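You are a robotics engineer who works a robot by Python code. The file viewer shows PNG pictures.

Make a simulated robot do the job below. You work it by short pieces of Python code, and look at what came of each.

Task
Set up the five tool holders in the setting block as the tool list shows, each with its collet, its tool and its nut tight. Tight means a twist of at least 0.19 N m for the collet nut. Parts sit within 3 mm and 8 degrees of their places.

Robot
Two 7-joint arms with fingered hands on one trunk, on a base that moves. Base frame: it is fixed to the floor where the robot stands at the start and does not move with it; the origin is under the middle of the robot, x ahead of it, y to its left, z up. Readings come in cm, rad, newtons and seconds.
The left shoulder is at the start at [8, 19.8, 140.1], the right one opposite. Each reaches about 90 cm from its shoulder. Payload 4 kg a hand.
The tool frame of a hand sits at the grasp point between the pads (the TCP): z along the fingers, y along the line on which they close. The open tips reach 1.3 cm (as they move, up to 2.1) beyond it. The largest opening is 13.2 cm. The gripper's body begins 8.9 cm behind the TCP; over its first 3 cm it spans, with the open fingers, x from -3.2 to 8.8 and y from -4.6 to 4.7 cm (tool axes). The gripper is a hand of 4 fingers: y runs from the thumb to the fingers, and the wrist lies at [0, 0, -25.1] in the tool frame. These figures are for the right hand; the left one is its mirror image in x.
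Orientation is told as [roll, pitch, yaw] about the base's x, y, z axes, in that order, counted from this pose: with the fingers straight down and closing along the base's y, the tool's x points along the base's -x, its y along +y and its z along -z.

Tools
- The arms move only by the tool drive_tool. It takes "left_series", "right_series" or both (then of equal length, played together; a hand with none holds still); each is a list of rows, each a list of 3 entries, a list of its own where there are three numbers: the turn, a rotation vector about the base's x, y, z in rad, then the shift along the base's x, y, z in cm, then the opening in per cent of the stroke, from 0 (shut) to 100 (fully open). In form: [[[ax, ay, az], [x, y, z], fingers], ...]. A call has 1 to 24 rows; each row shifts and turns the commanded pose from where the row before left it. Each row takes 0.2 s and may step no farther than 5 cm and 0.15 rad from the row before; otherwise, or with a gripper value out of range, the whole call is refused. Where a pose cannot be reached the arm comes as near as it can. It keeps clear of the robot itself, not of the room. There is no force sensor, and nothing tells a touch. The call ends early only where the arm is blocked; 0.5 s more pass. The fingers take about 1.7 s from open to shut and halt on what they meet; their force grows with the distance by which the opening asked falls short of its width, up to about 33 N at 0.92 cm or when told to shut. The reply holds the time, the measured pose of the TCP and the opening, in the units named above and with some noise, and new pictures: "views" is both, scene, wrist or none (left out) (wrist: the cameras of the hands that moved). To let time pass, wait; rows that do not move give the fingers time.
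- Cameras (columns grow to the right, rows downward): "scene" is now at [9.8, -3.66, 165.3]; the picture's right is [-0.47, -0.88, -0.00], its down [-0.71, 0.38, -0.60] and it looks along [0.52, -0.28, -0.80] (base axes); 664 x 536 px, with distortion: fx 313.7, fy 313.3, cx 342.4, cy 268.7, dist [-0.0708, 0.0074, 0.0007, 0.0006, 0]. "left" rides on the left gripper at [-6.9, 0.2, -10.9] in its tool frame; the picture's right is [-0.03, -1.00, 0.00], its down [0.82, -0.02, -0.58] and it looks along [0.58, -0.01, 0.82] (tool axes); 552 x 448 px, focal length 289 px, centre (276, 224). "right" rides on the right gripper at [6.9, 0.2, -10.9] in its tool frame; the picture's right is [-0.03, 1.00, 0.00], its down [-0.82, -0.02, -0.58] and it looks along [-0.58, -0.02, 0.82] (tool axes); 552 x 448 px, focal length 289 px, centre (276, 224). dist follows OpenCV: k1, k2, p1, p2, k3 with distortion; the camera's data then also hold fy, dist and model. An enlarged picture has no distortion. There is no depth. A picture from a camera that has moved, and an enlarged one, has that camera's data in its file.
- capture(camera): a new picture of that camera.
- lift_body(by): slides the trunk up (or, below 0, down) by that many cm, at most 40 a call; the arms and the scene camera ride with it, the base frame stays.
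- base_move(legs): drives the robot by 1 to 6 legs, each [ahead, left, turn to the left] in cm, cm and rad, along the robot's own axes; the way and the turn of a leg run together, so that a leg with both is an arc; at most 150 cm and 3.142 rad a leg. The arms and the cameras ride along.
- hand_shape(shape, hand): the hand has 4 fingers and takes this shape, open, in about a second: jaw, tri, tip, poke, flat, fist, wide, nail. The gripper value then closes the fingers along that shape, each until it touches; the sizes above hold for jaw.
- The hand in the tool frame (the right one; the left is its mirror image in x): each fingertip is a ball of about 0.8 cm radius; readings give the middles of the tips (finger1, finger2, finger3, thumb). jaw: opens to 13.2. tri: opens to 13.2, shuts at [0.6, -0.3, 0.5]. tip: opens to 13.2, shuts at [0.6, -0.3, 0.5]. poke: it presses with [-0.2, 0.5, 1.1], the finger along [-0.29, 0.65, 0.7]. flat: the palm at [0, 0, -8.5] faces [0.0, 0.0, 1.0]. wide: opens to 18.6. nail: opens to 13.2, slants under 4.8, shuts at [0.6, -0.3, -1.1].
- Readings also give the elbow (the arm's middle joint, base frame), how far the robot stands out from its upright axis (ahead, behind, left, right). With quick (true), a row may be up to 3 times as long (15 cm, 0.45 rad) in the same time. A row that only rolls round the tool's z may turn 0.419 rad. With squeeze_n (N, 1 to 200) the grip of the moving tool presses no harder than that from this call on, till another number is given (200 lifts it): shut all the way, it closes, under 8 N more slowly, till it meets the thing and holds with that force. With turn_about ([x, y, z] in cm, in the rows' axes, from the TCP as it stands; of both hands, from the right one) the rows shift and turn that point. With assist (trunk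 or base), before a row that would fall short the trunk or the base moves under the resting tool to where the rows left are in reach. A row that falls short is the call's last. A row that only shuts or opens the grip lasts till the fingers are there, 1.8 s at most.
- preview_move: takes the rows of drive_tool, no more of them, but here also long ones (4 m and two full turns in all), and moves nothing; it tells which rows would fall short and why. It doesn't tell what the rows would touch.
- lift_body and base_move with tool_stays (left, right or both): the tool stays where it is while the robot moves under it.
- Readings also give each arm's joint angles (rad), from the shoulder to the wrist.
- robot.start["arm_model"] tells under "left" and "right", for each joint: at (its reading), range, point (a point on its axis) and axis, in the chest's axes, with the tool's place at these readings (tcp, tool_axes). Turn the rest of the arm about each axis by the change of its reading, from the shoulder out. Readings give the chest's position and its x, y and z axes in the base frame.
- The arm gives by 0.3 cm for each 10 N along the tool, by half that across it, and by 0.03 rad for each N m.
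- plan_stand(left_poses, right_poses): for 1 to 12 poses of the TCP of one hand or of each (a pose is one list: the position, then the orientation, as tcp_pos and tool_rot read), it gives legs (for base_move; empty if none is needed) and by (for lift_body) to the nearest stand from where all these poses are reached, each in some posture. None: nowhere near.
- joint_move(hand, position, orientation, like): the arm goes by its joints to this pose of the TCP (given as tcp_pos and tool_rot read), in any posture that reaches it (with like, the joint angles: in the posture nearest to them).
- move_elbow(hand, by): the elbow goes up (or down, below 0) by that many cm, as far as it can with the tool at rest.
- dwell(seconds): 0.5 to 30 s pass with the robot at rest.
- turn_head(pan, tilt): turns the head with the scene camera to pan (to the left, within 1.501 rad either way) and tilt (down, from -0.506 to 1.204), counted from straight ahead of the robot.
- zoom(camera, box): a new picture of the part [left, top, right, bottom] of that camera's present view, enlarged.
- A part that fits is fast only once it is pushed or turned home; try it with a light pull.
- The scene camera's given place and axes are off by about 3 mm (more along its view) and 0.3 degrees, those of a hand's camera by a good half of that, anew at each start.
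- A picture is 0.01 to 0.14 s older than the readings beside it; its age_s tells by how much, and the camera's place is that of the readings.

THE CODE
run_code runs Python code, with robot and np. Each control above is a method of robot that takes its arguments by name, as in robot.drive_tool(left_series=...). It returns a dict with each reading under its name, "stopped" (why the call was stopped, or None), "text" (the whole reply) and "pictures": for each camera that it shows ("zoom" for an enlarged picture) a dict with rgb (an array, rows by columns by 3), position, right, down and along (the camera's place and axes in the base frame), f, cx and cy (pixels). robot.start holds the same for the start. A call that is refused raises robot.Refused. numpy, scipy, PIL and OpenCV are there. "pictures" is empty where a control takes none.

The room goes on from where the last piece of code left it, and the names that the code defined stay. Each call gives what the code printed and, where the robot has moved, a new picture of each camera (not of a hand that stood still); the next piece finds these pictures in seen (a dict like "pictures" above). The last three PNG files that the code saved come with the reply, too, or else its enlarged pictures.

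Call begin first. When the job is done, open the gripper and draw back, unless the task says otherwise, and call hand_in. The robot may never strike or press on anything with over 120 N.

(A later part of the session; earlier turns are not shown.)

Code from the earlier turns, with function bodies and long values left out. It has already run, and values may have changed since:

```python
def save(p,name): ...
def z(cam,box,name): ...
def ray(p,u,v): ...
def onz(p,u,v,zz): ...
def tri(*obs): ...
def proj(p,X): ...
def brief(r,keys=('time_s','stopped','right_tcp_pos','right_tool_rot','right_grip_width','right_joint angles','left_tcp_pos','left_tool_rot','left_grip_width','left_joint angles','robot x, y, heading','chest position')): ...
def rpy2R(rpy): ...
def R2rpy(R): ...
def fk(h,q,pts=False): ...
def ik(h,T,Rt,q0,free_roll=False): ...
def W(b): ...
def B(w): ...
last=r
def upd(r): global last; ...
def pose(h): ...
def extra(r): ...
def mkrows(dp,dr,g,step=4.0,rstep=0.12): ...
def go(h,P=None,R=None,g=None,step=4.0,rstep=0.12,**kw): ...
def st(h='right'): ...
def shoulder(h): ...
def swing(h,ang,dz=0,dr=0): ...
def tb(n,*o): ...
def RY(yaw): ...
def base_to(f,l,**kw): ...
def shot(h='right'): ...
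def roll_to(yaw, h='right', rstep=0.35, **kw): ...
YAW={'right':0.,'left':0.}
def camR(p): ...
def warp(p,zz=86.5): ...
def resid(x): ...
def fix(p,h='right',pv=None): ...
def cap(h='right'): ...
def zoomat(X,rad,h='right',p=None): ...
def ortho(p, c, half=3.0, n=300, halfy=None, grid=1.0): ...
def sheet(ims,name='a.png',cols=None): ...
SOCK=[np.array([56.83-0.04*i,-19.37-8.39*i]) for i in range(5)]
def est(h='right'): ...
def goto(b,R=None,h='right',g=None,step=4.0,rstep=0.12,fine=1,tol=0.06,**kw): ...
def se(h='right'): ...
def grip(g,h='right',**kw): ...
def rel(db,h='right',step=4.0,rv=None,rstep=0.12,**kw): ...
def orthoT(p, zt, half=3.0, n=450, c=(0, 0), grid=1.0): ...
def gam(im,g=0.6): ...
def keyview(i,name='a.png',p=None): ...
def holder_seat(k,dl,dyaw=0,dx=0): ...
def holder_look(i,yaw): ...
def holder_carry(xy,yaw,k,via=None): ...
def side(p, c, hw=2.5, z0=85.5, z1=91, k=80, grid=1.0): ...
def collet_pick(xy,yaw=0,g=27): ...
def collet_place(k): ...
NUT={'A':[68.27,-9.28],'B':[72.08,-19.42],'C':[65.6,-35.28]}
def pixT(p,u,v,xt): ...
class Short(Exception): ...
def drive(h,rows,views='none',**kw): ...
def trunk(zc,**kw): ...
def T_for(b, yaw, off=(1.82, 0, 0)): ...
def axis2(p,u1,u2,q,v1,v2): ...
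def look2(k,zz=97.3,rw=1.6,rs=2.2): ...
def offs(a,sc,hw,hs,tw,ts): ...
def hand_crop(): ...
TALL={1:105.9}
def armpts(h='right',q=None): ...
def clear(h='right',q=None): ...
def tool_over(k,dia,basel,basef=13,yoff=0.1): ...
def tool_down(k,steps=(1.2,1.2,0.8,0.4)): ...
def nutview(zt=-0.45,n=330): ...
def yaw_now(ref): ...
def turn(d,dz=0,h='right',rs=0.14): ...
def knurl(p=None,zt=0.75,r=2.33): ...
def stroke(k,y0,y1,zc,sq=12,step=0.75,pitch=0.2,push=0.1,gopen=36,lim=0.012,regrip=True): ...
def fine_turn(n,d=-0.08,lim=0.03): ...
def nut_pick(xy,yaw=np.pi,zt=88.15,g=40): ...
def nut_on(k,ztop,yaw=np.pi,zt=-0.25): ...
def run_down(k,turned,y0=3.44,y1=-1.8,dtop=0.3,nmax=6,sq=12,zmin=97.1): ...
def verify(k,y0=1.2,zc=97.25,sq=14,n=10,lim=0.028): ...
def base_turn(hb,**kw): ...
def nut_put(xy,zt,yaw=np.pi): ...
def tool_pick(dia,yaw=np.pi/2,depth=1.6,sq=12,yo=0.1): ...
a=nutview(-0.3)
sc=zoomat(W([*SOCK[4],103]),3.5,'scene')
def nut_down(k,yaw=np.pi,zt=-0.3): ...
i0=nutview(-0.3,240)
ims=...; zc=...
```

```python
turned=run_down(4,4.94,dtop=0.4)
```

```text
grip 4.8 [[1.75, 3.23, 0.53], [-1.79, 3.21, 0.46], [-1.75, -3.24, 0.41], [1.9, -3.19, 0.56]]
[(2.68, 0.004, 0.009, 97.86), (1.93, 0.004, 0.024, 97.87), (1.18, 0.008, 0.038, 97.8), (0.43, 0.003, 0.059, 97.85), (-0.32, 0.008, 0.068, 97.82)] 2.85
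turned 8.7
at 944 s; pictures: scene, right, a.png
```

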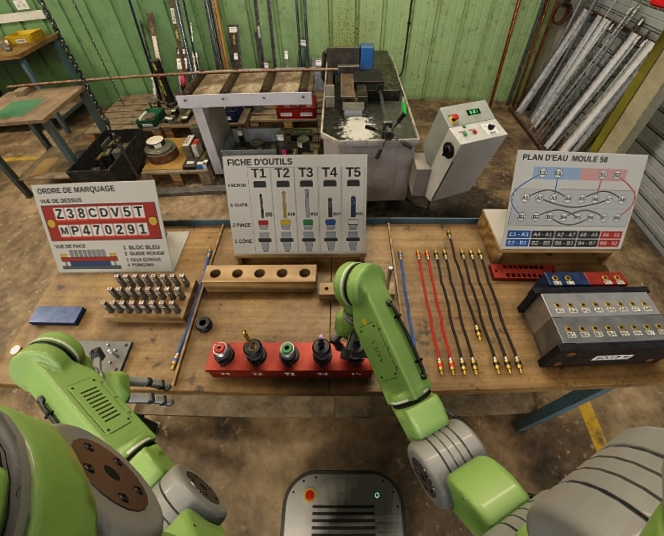

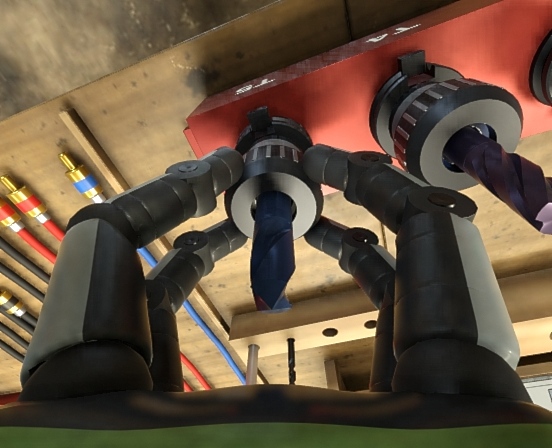

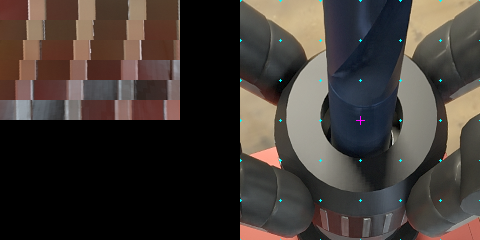

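```python
def nut_h(k,name=None):
    p=cap(); q=zoomat(W([SOCK[k][0]-1,SOCK[k][1],95]),4.2,p=p)
    return gam(ortho(q,[SOCK[k][0]-2.45,SOCK[k][1],92.1],1.0,200,grid=.5),.6), gam(ortho(q,[*SOCK[k],97.55],2.5,500,grid=.5),.6)
grip(36); turn(0-YAW['right']); goto([*SOCK[4],98.5],RY(0)); p=se()
a,b=nut_h(4); sheet([b,a]); save(zoomat(W([*SOCK[4],96]),4,p=p),'b.png')
```

```text
grip 4.89 [[1.75, 3.04, 0.49], [-1.83, 3.11, 0.48], [-1.83, -3.22, 0.47], [1.79, -3.23, 0.5]]
right t 947.1 B [ 56.621 -52.732  98.562] rpyB [-0.005 -0.004  0.004] w 4.66 q [-0.45, -0.199, 0.808, 1.361, 2.08, 2.59, 0.948]
at 947 s; pictures: scene, right, a.png, b.png
```

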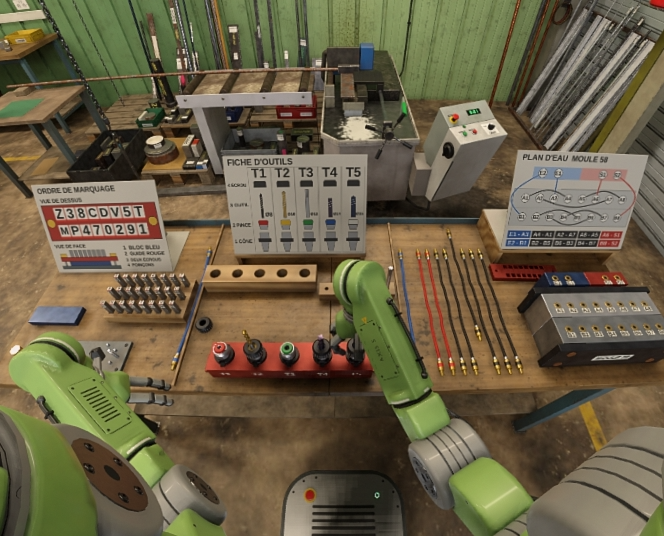

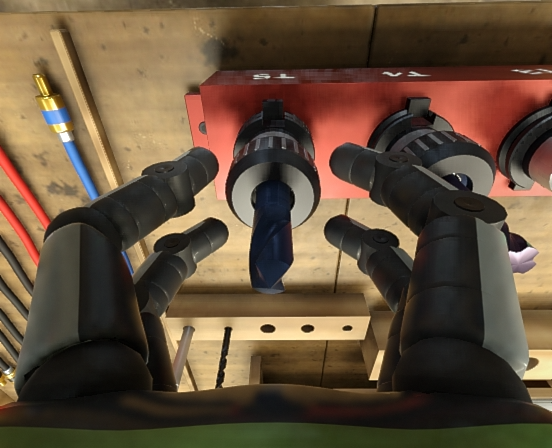

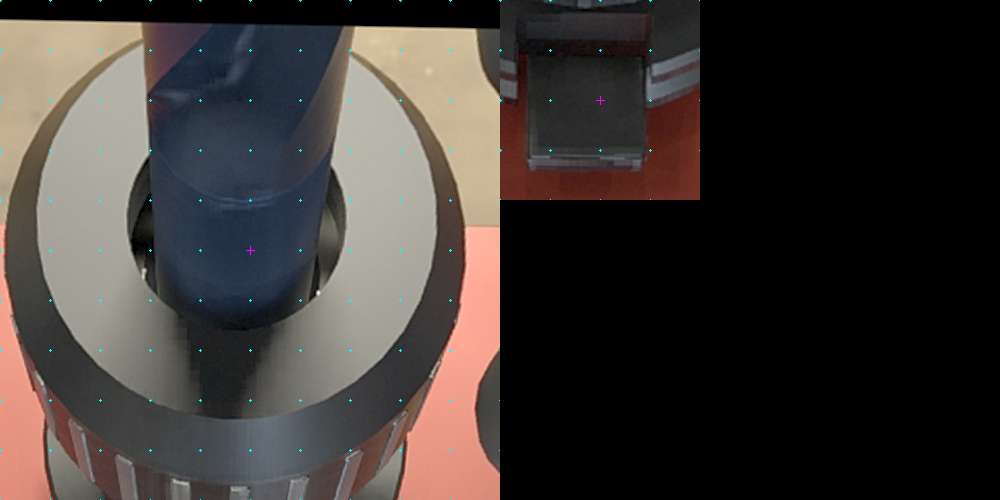

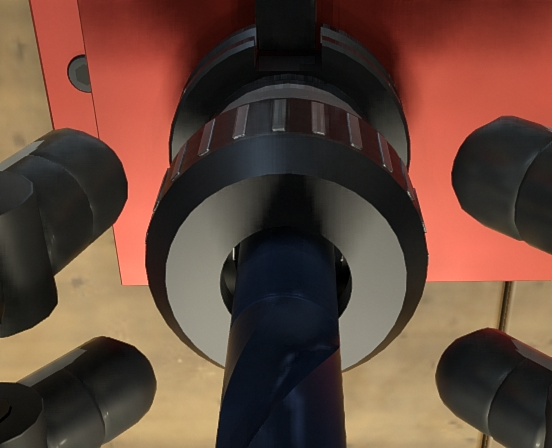

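```python
def stroke(k,y0,y1,zc,sq=12,step=0.75,pitch=0.15,push=0.1,gopen=36,lim=0.012,regrip=True):
    if regrip:
        grip(gopen); turn(y0-YAW['right']); goto([*SOCK[k],zc],RY(y0)); YAW['right']=y0
        drive('right',[[[0,0,0],[0,0,0],0]],squeeze_n=sq); rel([0,0,-push])
    _,YAW['right'],_=yaw_now(YAW['right']); log=[]; kp,im=knurl(); ims=[im]; tight=False; sl=0
    while YAW['right']>y1+1e-3:
        d=max(-step,y1-YAW['right']); turn(d,d/2/np.pi*pitch); t,y,R=yaw_now(YAW['right']); kn,im=knurl(); ims.append(im)
        ds=(kn-kp+np.pi/24)%(np.pi/12)-np.pi/24; sl+=ds; kp=kn
        log.append((round(YAW['right'],2),round(y-YAW['right'],3),round(sl,3),round(t[2],2)))
        if y-YAW['right']>lim or abs(ds)>0.06: tight=True; break
    print([tuple(map(float,l)) for l in log],last['right_grip_width']); return tight,float(np.mean([l[3] for l in log[-2:]])),np.vstack(ims)
turned=run_down(4,turned,dtop=0.4,nmax=2)
grip(36); turn(0-YAW['right']); goto([*SOCK[4],98.5],RY(0)); p=se()
a,b=nut_h(4); sheet([b,a],'b.png')
```

```text
grip 4.66 [[1.73, 3.2, 0.53], [-1.8, 3.12, 0.49], [-1.83, -3.22, 0.47], [1.83, -3.24, 0.55]]
[(2.69, 0.003, -0.002, 97.49), (1.94, -0.003, 0.007, 97.45), (1.19, 0.001, 0.011, 97.53), (0.44, 0.0, 0.029, 97.48), (-0.31, 0.0, 0.038, 97.41), (-1.06, -0.002, 0.034, 97.47), (-1.8, 0.0, 0.029, 97.4)] 2.58
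turned 13.9
grip 4.73 [[1.88, 3.13, 0.47], [-1.86, 3.26, 0.52], [-1.84, -3.27, 0.55], [1.82, -3.22, 0.61]]
[(2.69, -0.003, 0.005, 97.41), (1.94, 0.0, 0.015, 97.52), (1.19, -0.008, 0.013, 97.36), (0.44, 0.002, 0.005, 97.32), (-0.31, -0.002, 0.029, 97.43), (-1.06, -0.007, 0.028, 97.42), (-1.8, 0.001, 0.029, 97.35)] 2.64
turned 19.2
grip 4.71 [[1.8, 3.19, 0.41], [-1.8, 3.15, 0.46], [-1.82, -3.2, 0.47], [1.89, -3.15, 0.64]]
right t 999.5 B [ 56.811 -52.959  98.482] rpyB [ 0.001  0.001 -0.002] w 4.71 q [-0.442, -0.227, 0.869, 1.312, 2.117, 2.555, 0.977]
at 1000 s; pictures: scene, a.png, b.png
```

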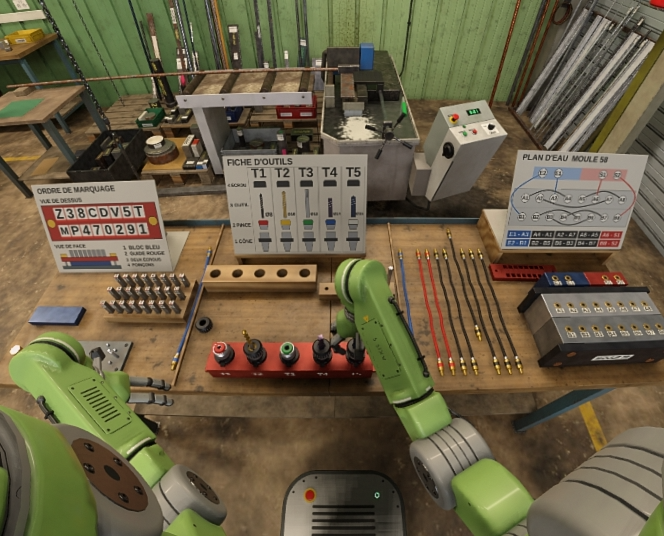

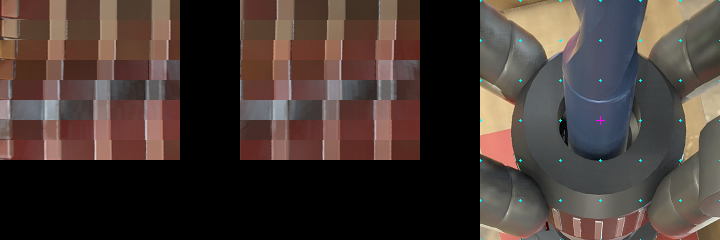

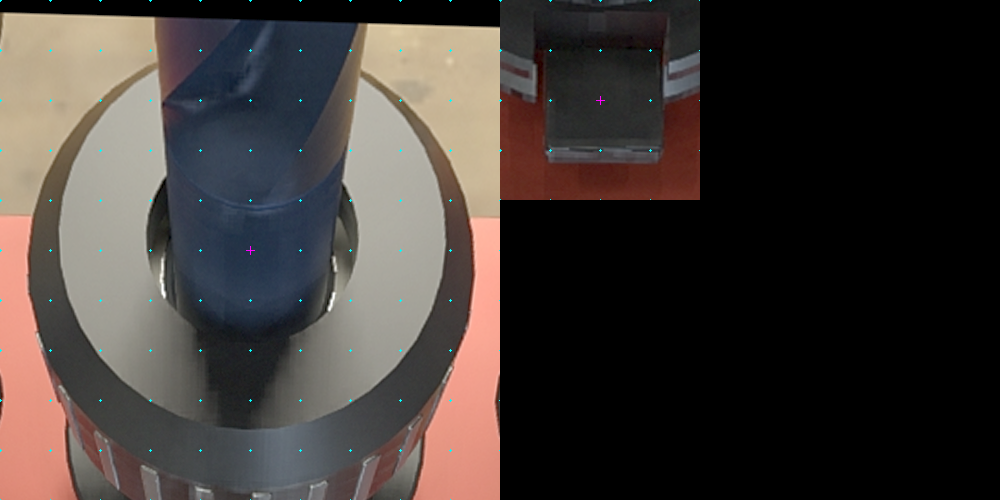

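```python
turned=run_down(4,turned,dtop=0.4,nmax=3)
def verify(k,y0=1.2,zc=97.25,sq=14,n=14,lim=0.025):
    t,ya,R=yaw_now(YAW['right']); grip(36); t,yb,R=yaw_now(YAW['right']); print('spring back',round(ya-yb,3))
    turn(y0-YAW['right']); goto([*SOCK[k],zc],RY(y0)); YAW['right']=y0
    a=nutview(-(97.55-zc),240)
    drive('right',[[[0,0,0],[0,0,0],0]],squeeze_n=sq); turn(-0.01); _,YAW['right'],_=yaw_now(YAW['right'])
    im=fine_turn(n,-0.06,lim); b=nutview(-(97.55-zc),240)
    t,ya,R=yaw_now(YAW['right']); j0=last['right_joint angles'][6]; grip(36); t,yb,R=yaw_now(YAW['right']); print('spring back',round(ya-yb,3),round(last['right_joint angles'][6]-j0,3))
    sheet([a,im,b,nutview(-(97.55-zc),240)],'b.png')
verify(4,zc=97.1)
```

```text
grip 4.71 [[1.8, 3.19, 0.41], [-1.8, 3.15, 0.46], [-1.82, -3.2, 0.47], [1.89, -3.15, 0.64]]
[(2.69, -0.009, -0.005, 97.25), (1.94, -0.006, 0.003, 97.27), (1.19, -0.006, 0.004, 97.18), (0.44, -0.007, 0.001, 97.26), (-0.31, -0.005, 0.013, 97.2), (-1.06, -0.009, 0.01, 97.12), (-1.8, -0.002, 0.01, 97.16)] 2.8
turned 24.4
grip 4.76 [[1.77, 3.17, 0.5], [-1.85, 3.18, 0.52], [-1.91, -3.32, 0.52], [1.86, -3.14, 0.52]]
[(2.7, -0.004, -0.018, 97.24), (1.95, 0.017, -0.005, 97.18)] 2.53
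turned 25.9
grip 4.82 [[1.71, 3.3, 0.56], [-1.86, 3.22, 0.49], [-1.79, -3.18, 0.48], [1.83, -3.19, 0.5]]
spring back 0.019
1.13 lag 0.008 slip 0.034 [ 56.853 -52.918  97.021] -0.009 2.83
1.07 lag 0.018 slip 0.089 [ 56.878 -52.983  97.029] 0.037 2.81
1.01 lag 0.027 slip 0.153 [ 56.754 -52.991  96.958] 0.084 2.8
grip 4.81 [[1.76, 3.27, 0.54], [-1.79, 3.1, 0.47], [-1.79, -3.2, 0.47], [1.77, -3.19, 0.6]]
spring back 0.023 0.021
at 1046 s; pictures: scene, right, a.png, b.png
```

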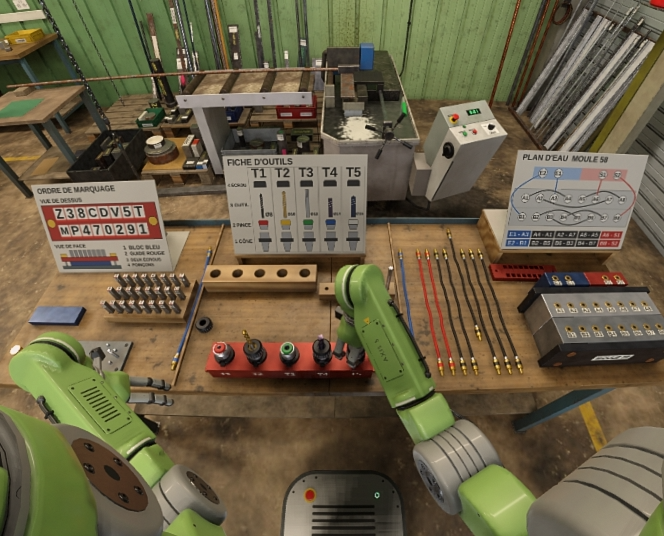

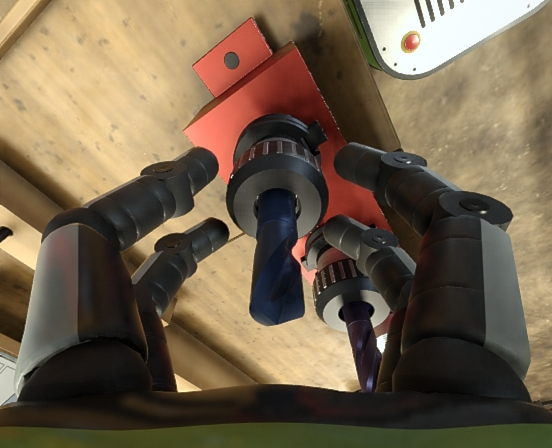

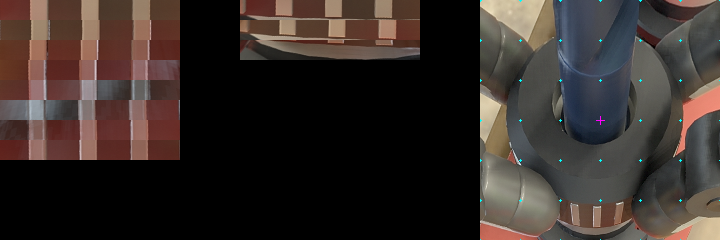

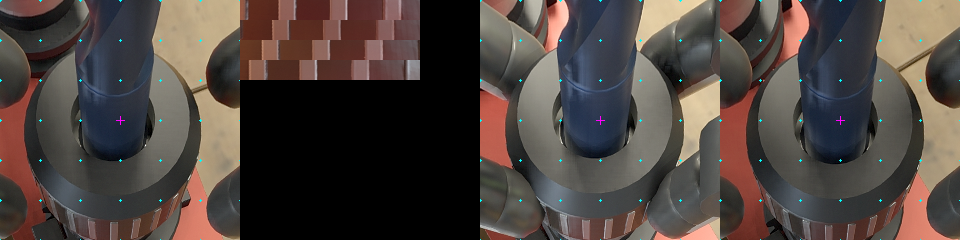

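```python
rel([0,0,9.8],step=2); goto([*SOCK[3],106.5],RY(1.2)); YAW['right']=1.2
goto([*SOCK[3],97.3],RY(1.2),step=1.5,fine=0)
verify(3,zc=97.1)
```

```text
grip 4.76 [[1.82, 3.16, 0.46], [-1.72, 3.18, 0.54], [-1.79, -3.2, 0.47], [1.77, -3.19, 0.6]]
spring back -0.0
1.13 lag 0.008 slip 0.035 [ 56.731 -44.6    97.014] 0.202 2.76
1.07 lag 0.015 slip 0.067 [ 56.661 -44.606  97.06 ] 0.253 2.76
1.01 lag 0.019 slip 0.078 [ 56.639 -44.49   97.106] 0.304 2.76
0.95 lag 0.026 slip 0.082 [ 56.646 -44.57   96.966] 0.354 2.76
grip 4.79 [[1.83, 3.22, 0.51], [-1.72, 3.18, 0.49], [-1.81, -3.16, 0.48], [1.82, -3.16, 0.57]]
spring back 0.029 0.023
at 1059 s; pictures: scene, right, b.png
```

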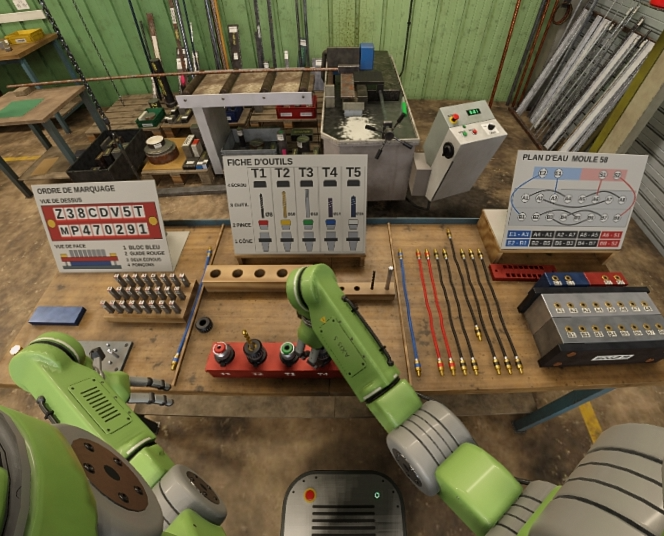

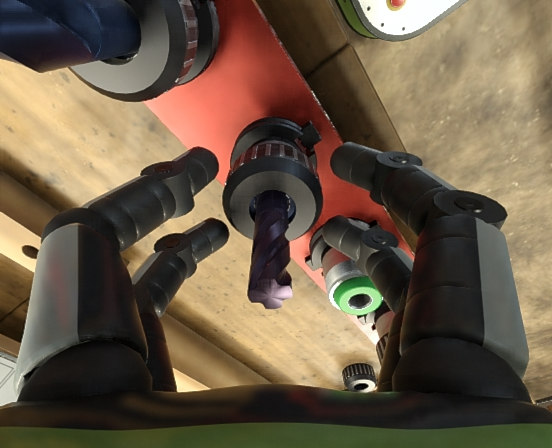

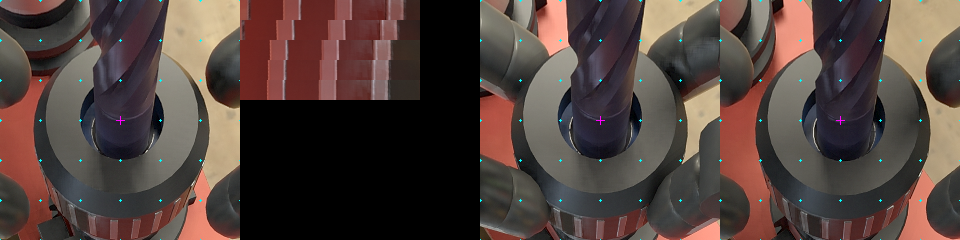

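```python
verify(3,y0=0.5,zc=97.1,n=10,lim=0.034)
```

```text
grip 4.79 [[1.83, 3.22, 0.51], [-1.72, 3.18, 0.49], [-1.81, -3.16, 0.48], [1.82, -3.16, 0.57]]
spring back 0.0
0.43 lag 0.009 slip 0.039 [ 56.859 -44.571  97.215] 0.846 2.92
0.37 lag 0.018 slip 0.083 [ 56.825 -44.559  97.072] 0.894 2.88
0.31 lag 0.024 slip 0.12 [ 56.735 -44.662  97.088] 0.944 2.89
0.25 lag 0.023 slip 0.149 [ 56.782 -44.614  97.186] 1.002 2.93
0.19 lag 0.023 slip 0.166 [ 56.785 -44.674  97.135] 1.056 2.94
grip 4.87 [[1.85, 3.25, 0.54], [-1.85, 3.03, 0.55], [-1.79, -3.2, 0.48], [1.92, -3.16, 0.45]]
spring back 0.026 0.023
at 1068 s; pictures: scene, right, b.png
```

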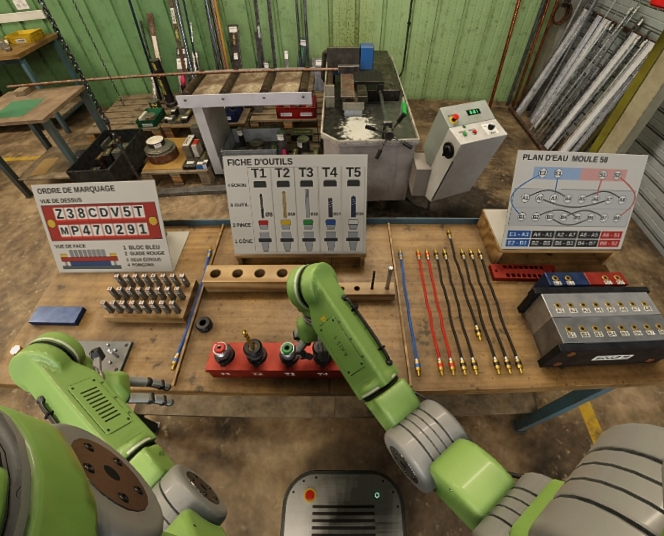

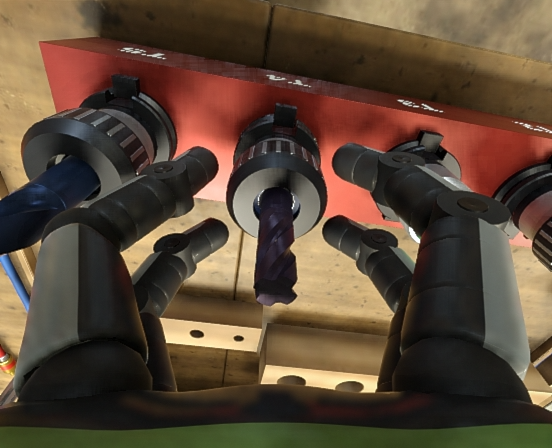

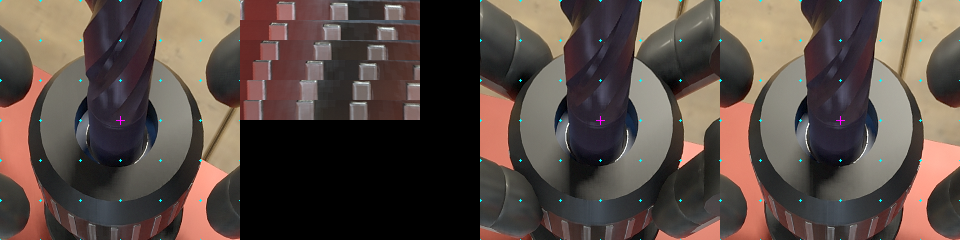

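```python
rel([0,0,10],step=2); goto([68,-50,107],RY(1.0),fine=0,g=18); goto([76,-57,104],RY(np.pi/2),fine=0)
tool_pick(8,depth=1.7,yo=0.15)
```

```text
right t 1074.6 B [ 79.314 -56.914 101.348] rpyB [ 0.002 -0.004  1.577] w 2.33 q [-0.218, 0.731, 0.565, 0.295, 2.519, 1.937, -0.429]
({2: 40.0, 4: 31.1, 5: 26.8}, array([ 49.2, -63.3, 129.8]))
right t 1076.1 B [ 79.232 -57.018  96.911] rpyB [-0.     0.005  1.568] w 2.33 q [-0.222, 0.787, 0.389, 0.312, 2.578, 1.792, -0.346]
grip 0.06 [[1.76, 1.22, 0.47], [-1.84, 0.61, 0.53], [-1.83, -0.7, 0.54], [1.94, -0.74, 0.5]]
right t 1078.8 B [ 79.243 -57.113  98.268] rpyB [-0.001  0.006  1.568] w 0.09 q [-0.222, 0.756, 0.457, 0.316, 2.552, 1.848, -0.372]
[[1.78, 1.15, 0.49], [-1.82, 0.54, 0.42], [-1.81, -0.53, 0.49], [1.93, -0.62, 0.46]]
at 1079 s; pictures: scene, right, a.png
```

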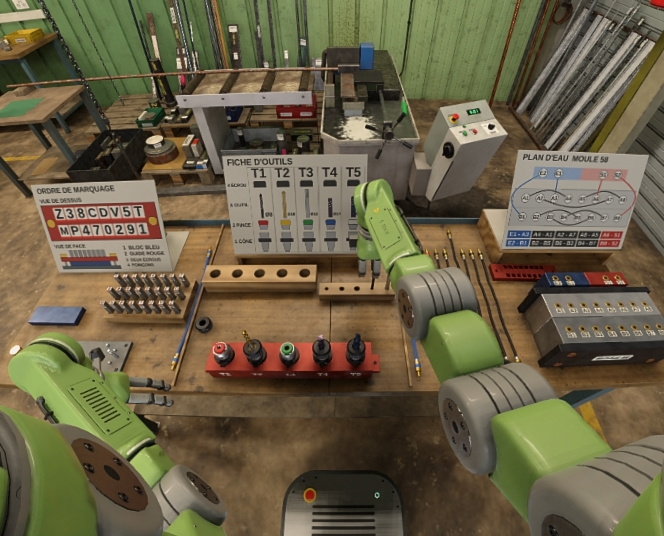

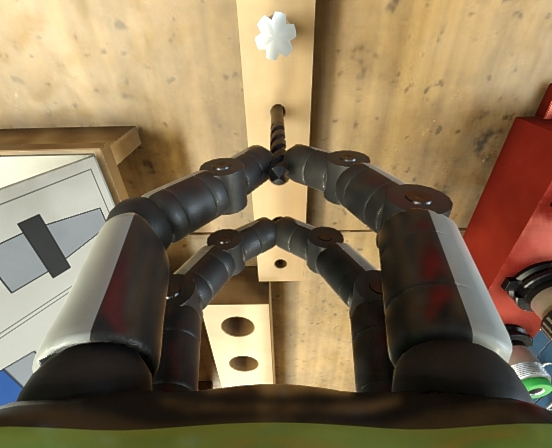

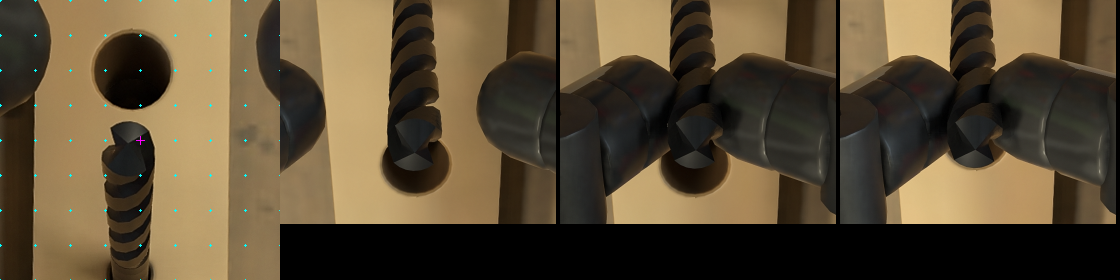

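```python
a,sc=tool_over(0,8,-17,yoff=0.2)
```

```text
base [ 13.037 -17.23    0.   ] -0.007000000000000006 142.96
right t 1089.8 B [ 57.144 -17.665 108.518] rpyB [-0.004  0.     1.575] w 0.08 q [-0.504, -0.333, 1.585, 0.728, 2.075, 2.602, -0.571]
({2: 26.8, 4: 35.4, 5: 39.3}, array([ 31. , -31.6, 124.9]))
at 1090 s; pictures: scene, right, left, a.png
```

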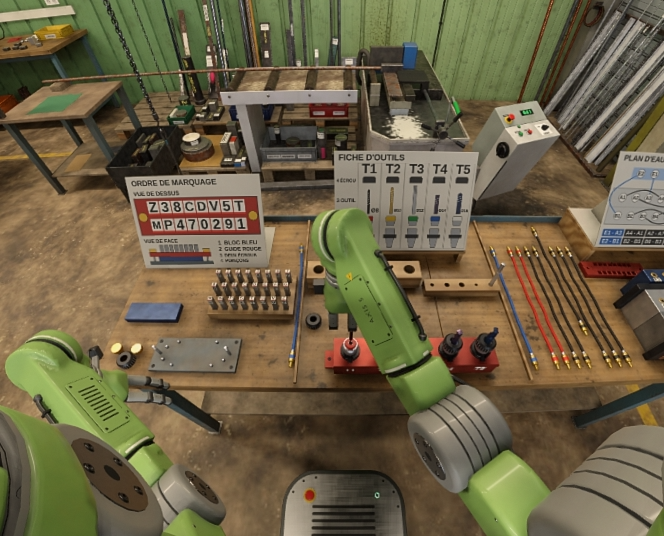

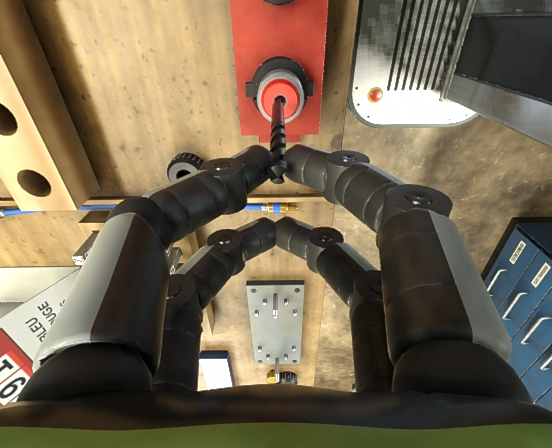

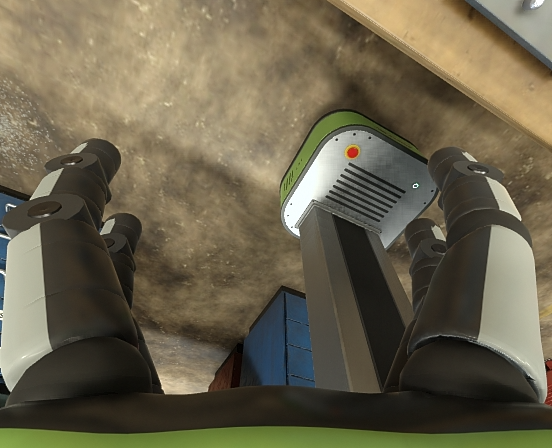

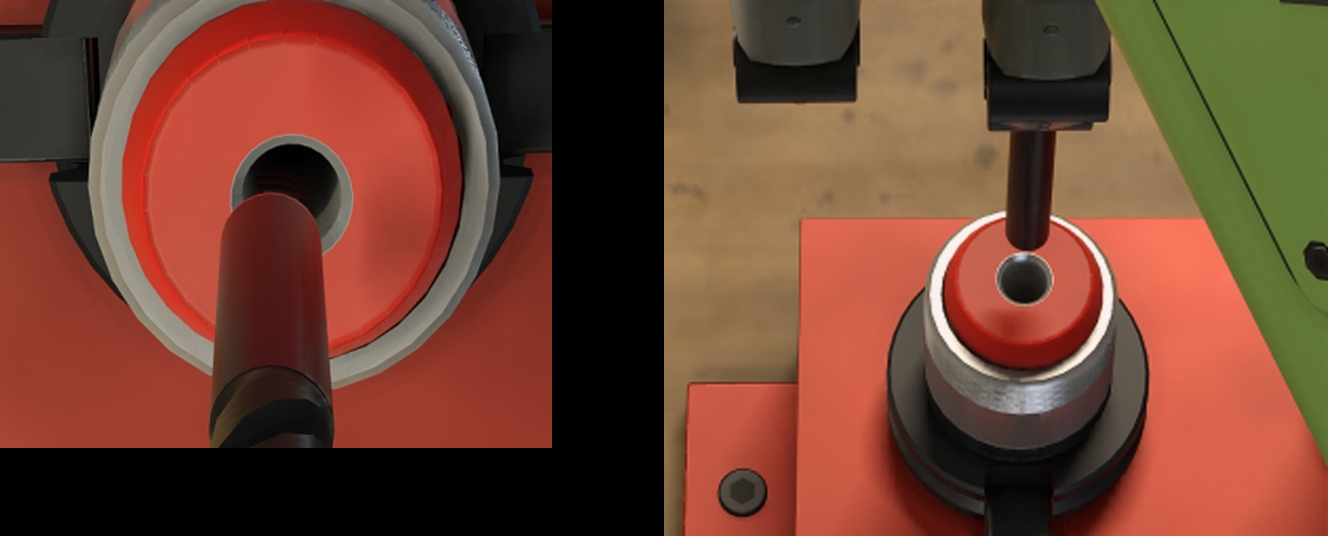

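```python
d=offs(a,sc,(292,197),(361,279),(271,242),(363,232))
rel([-d[0]*1.2,-d[1],-(d[2]-0.35)],step=0.5); p=se()
a,sc=look2(0,rw=1.6)
```

```text
hole [ 56.727 -19.701  97.2  ] [0.098 0.098] tool-hole [ 0.178 -0.011  1.578] [0.094 0.094]
right t 1090.7 B [ 56.852 -17.517 107.15 ] rpyB [-0.004  0.     1.575] w 0.08 q [-0.508, -0.349, 1.545, 0.771, 2.1, 2.571, -0.541]
at 1091 s; pictures: scene, right, a.png
```

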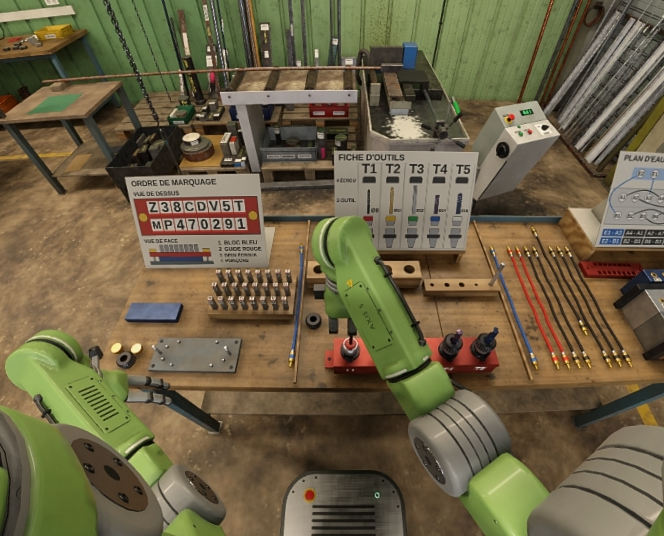

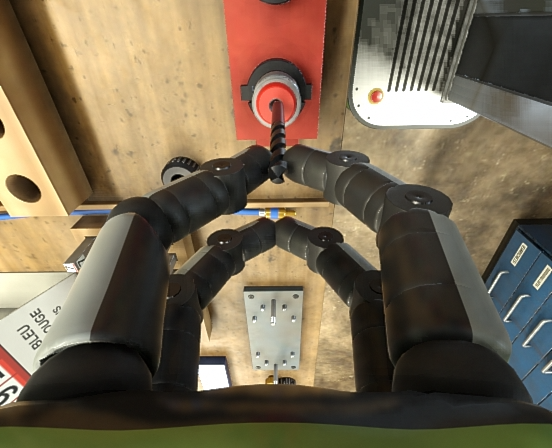

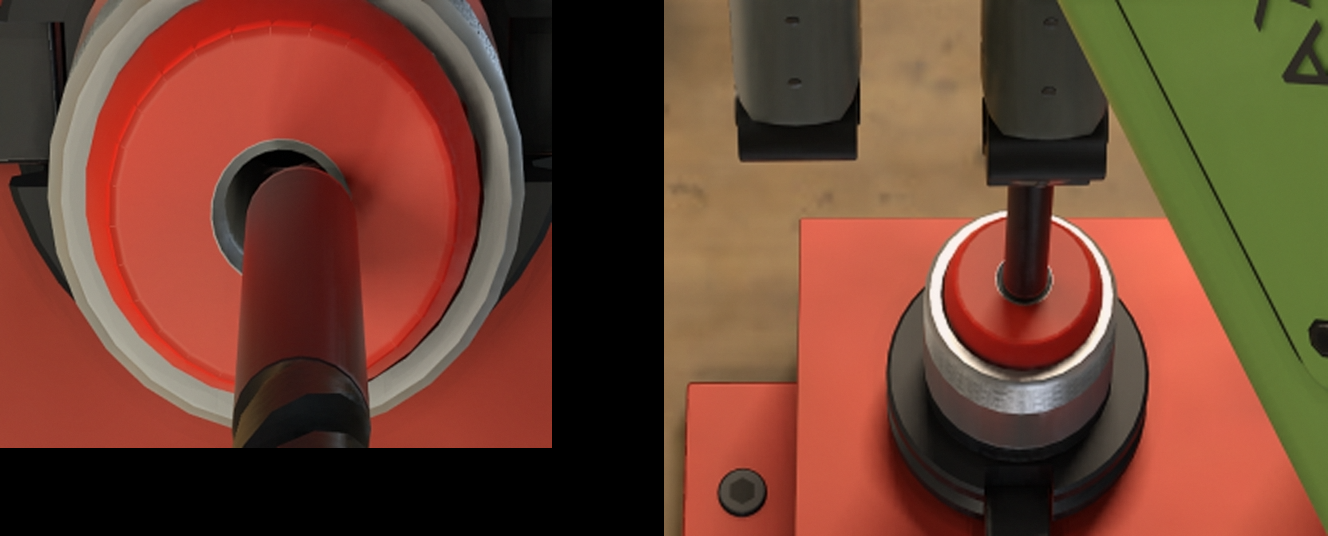

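```python
d=offs(a,sc,(282,210),(361,279),(302,221),(362,282))
rel([-d[0],-d[1],0],step=0.5); p=se()
a,sc=look2(0,rw=1.6)
```

```text
hole [ 56.752 -19.65   97.233] [0.162 0.162] tool-hole [-0.152  0.007  0.226] [0.182 0.182]
right t 1091.2 B [ 57.054 -17.512 107.141] rpyB [-0.004 -0.     1.574] w 0.08 q [-0.506, -0.339, 1.536, 0.766, 2.103, 2.567, -0.541]
at 1091 s; pictures: scene, a.png
```

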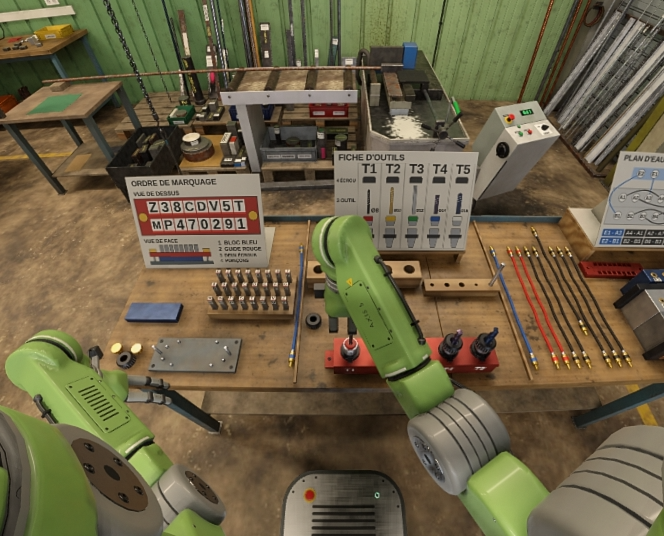

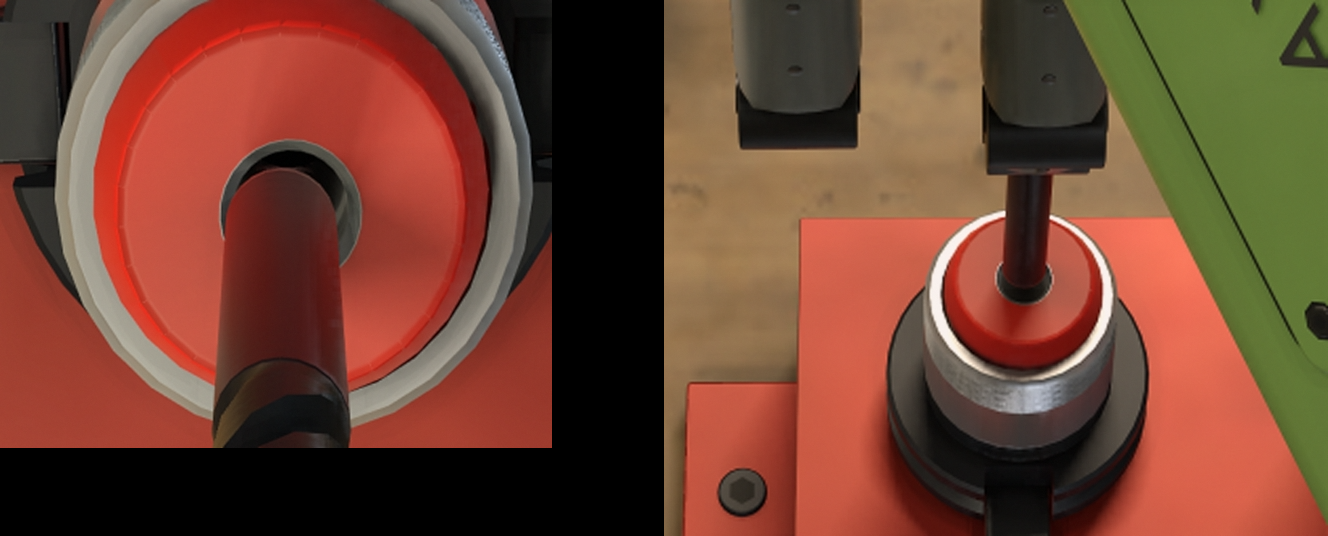

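```python
i0=hand_crop(); t0,_,_=est(); rel([-0.04,0,-0.9],step=0.2); t,_,_=est(); print(B(t),t[2]-t0[2]); sheet([i0,hand_crop()],'b.png')
a,sc=look2(0,rw=1.6)
```

```text
[ 56.991 -17.612 106.33 ] -0.8105246476241206
at 1093 s; pictures: scene, right, b.png, a.png
```

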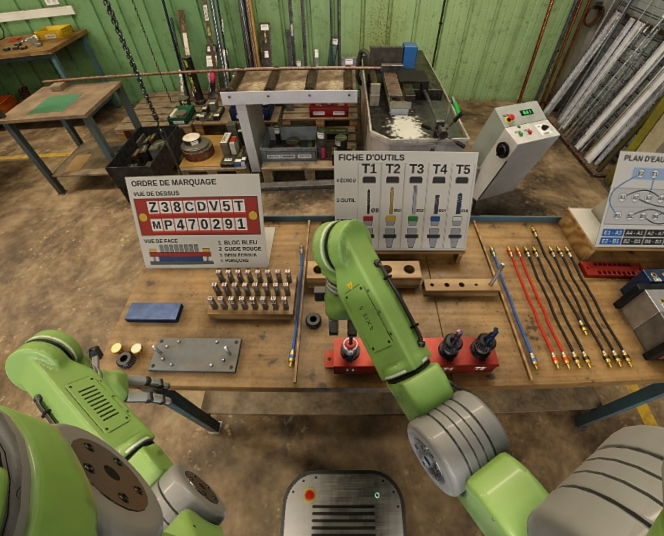

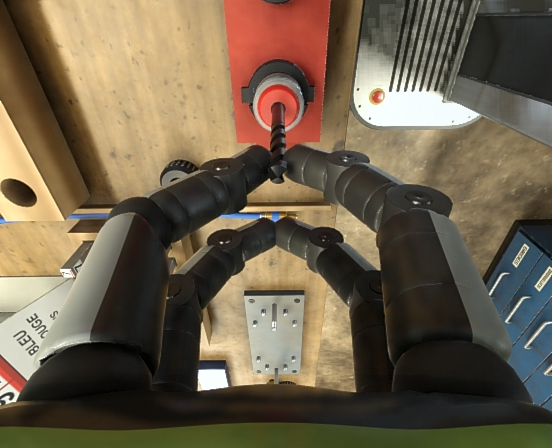

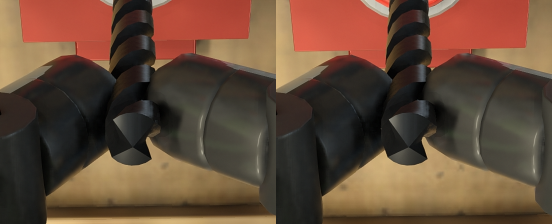

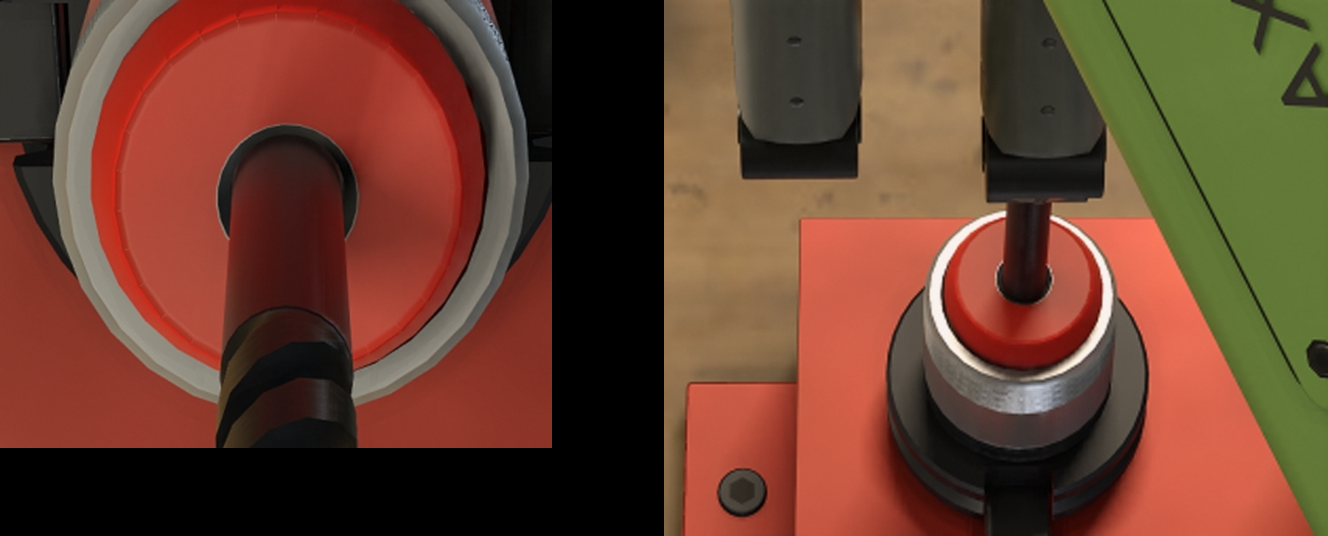

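```python
tool_down(0,(1.2,1.0,0.4,0.35,0.25))
```

```text
1.2 [ 56.979 -17.682 105.1  ] lag -0.03
2.2 [ 56.954 -17.737 104.19 ] lag 0.06
2.6 [ 56.982 -17.685 103.747] lag 0.02
2.95 [ 57.074 -17.616 103.461] lag 0.08
3.2 [ 57.026 -17.598 103.416] lag 0.29
at 1097 s; pictures: scene, right, b.png, a.png
```

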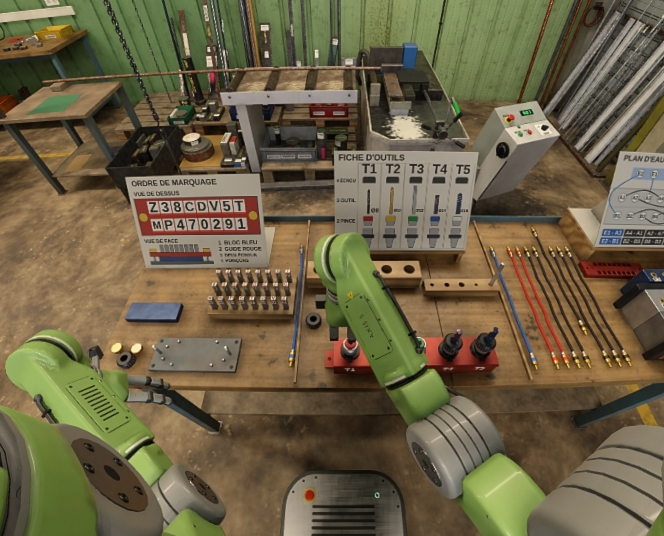

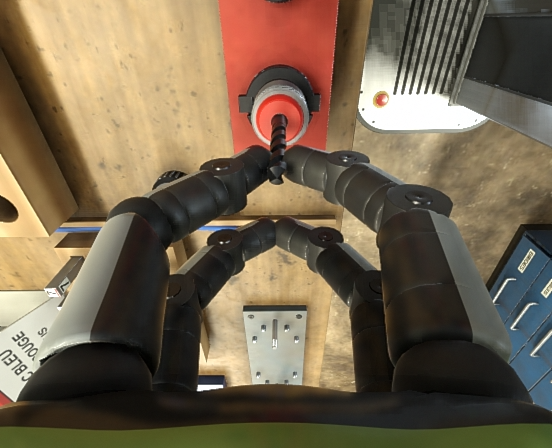

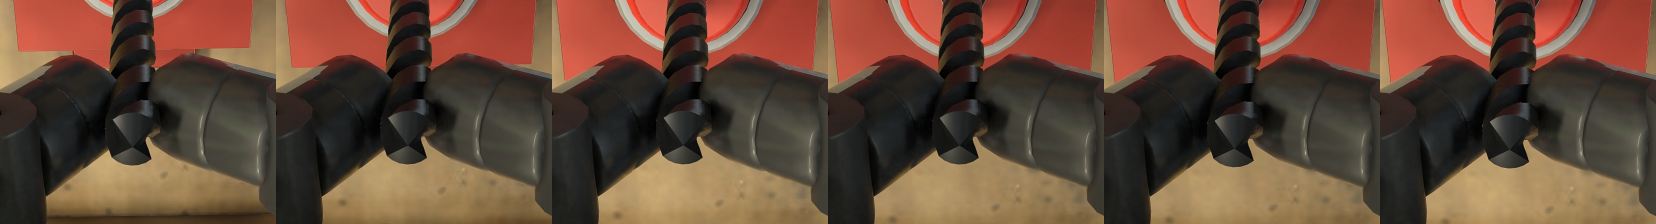

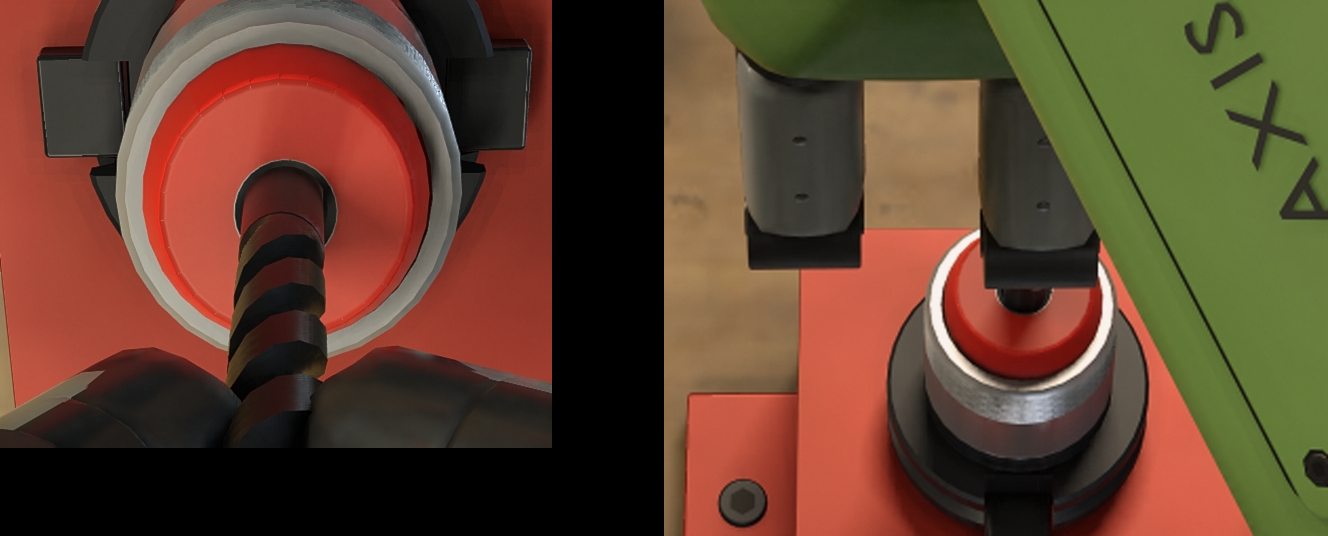

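```python
rel([0,0,0.3]); grip(18); rel([0,0,5],step=1.5); TALL[0]=104.8
goto([*NUT['A'],108],RY(np.pi/2),fine=0,g=38)
ims=nut_pick(NUT['A'],yaw=np.pi/2,zt=88.1,g=38)
rel([0,0,17.5],step=2.5); ims.append(nutview(-0.3)); sheet(ims)
```

```text
grip 2.42 [[1.82, 2.03, 0.55], [-1.82, 2.03, 0.53], [-1.82, -1.87, 0.48], [1.95, -1.99, 0.48]]
({2: 19.7, 4: 32.1, 5: 37.5, 1: 18.0}, array([ 41.6, -24.7, 122.9]))
right t 1103.9 B [68.403 -9.372 91.548] rpyB [-0.004  0.004  1.576] w 5.0 q [-0.539, 0.541, 0.426, 0.562, 2.553, 1.847, -0.056]
({2: 17.3, 4: 31.0, 5: 36.9, 1: 14.5}, array([ 41.9, -24.5, 121.7]))
right t 1105.4 B [68.344 -9.228 88.115] rpyB [-0.001 -0.003  1.566] w 5.0 q [-0.538, 0.63, 0.29, 0.485, 2.635, 1.677, 0.03]
({2: 16.2, 4: 30.7, 5: 36.9, 1: 12.7}, array([ 42.7, -24.1, 121.9]))
right t 1108.4 B [68.375 -9.251 90.408] rpyB [-0.003 -0.004  1.566] w 2.68 q [-0.538, 0.562, 0.394, 0.532, 2.587, 1.789, -0.021]
[[1.78, 2.31, 0.45], [-1.78, 2.25, 0.44], [-1.77, -2.01, 0.41], [1.93, -1.87, 0.48]]
at 1110 s; pictures: scene, right, a.png
```

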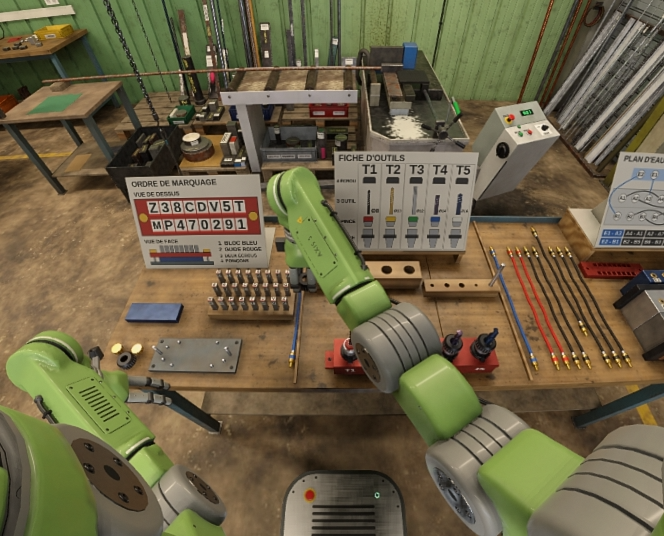

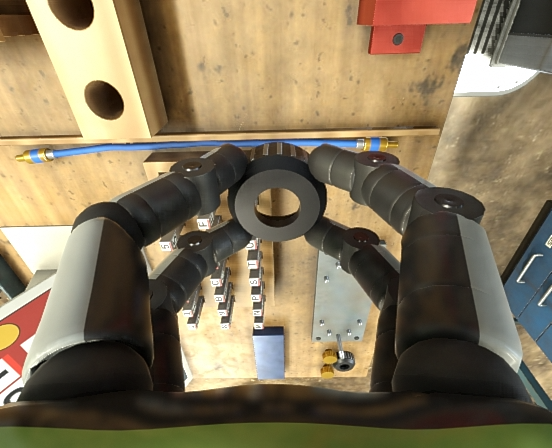

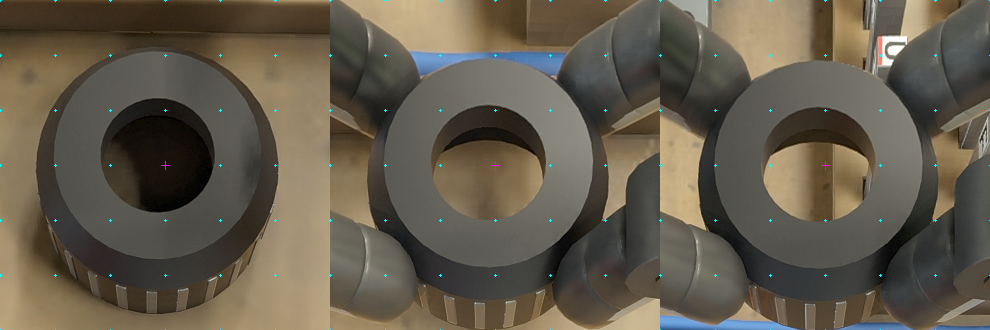

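```python
base_to(11,-4)
goto([64,-15,107.8],RY(1.0),fine=0,step=3)
keep=SOCK[0].copy(); SOCK[0]=T_for([*keep,0],1.0,(0,0.1,0))[:2]
ims,zc=nut_on(0,104.8,yaw=1.0,zt=-0.3)
SOCK[0]=keep
if 97.7<zc<98.25:
    tight,zc,im=stroke(0,None,-2.2,zc,pitch=0.15,regrip=False,lim=0.015); ims+=[im,nutview(-0.3,240)]
sheet(ims); st()
```

```text
base [10.965 -4.22   0.   ] -0.0050000000000000044 142.87
right t 1117.1 B [ 56.812 -19.48  107.683] rpyB [-0.001  0.006  0.993] w 2.68 q [-0.124, -0.475, 1.553, 0.916, 2.025, 2.658, -0.415]
right t 1120.8 B [ 56.885 -19.387  98.977] rpyB [ 0.001 -0.002  1.001] w 2.69 q [-0.12, -0.396, 1.187, 1.082, 2.244, 2.386, -0.211]
0.25 [ 57.127 -19.355  98.425] lag 0.03
0.5 [ 56.954 -19.396  98.156] lag 0.01
0.75 [ 56.986 -19.478  97.92 ] lag 0.02
1.0 [ 56.994 -19.525  98.035] lag 0.39
[(0.25, 0.003, 0.03, 97.87), (-0.5, -0.003, 0.066, 97.86), (-1.25, 0.005, 0.071, 97.92), (-2.0, 0.005, 0.067, 97.91), (-2.2, 0.0, 0.062, 97.84)] 2.75
right t 1133.2 B [ 56.99  -19.501  97.98 ] rpyB [-0.002  0.    -2.2  ] w 2.75 q [-0.122, -0.103, 0.581, 1.532, 2.002, 2.693, 2.747]
at 1133 s; pictures: scene, right, left, a.png
```

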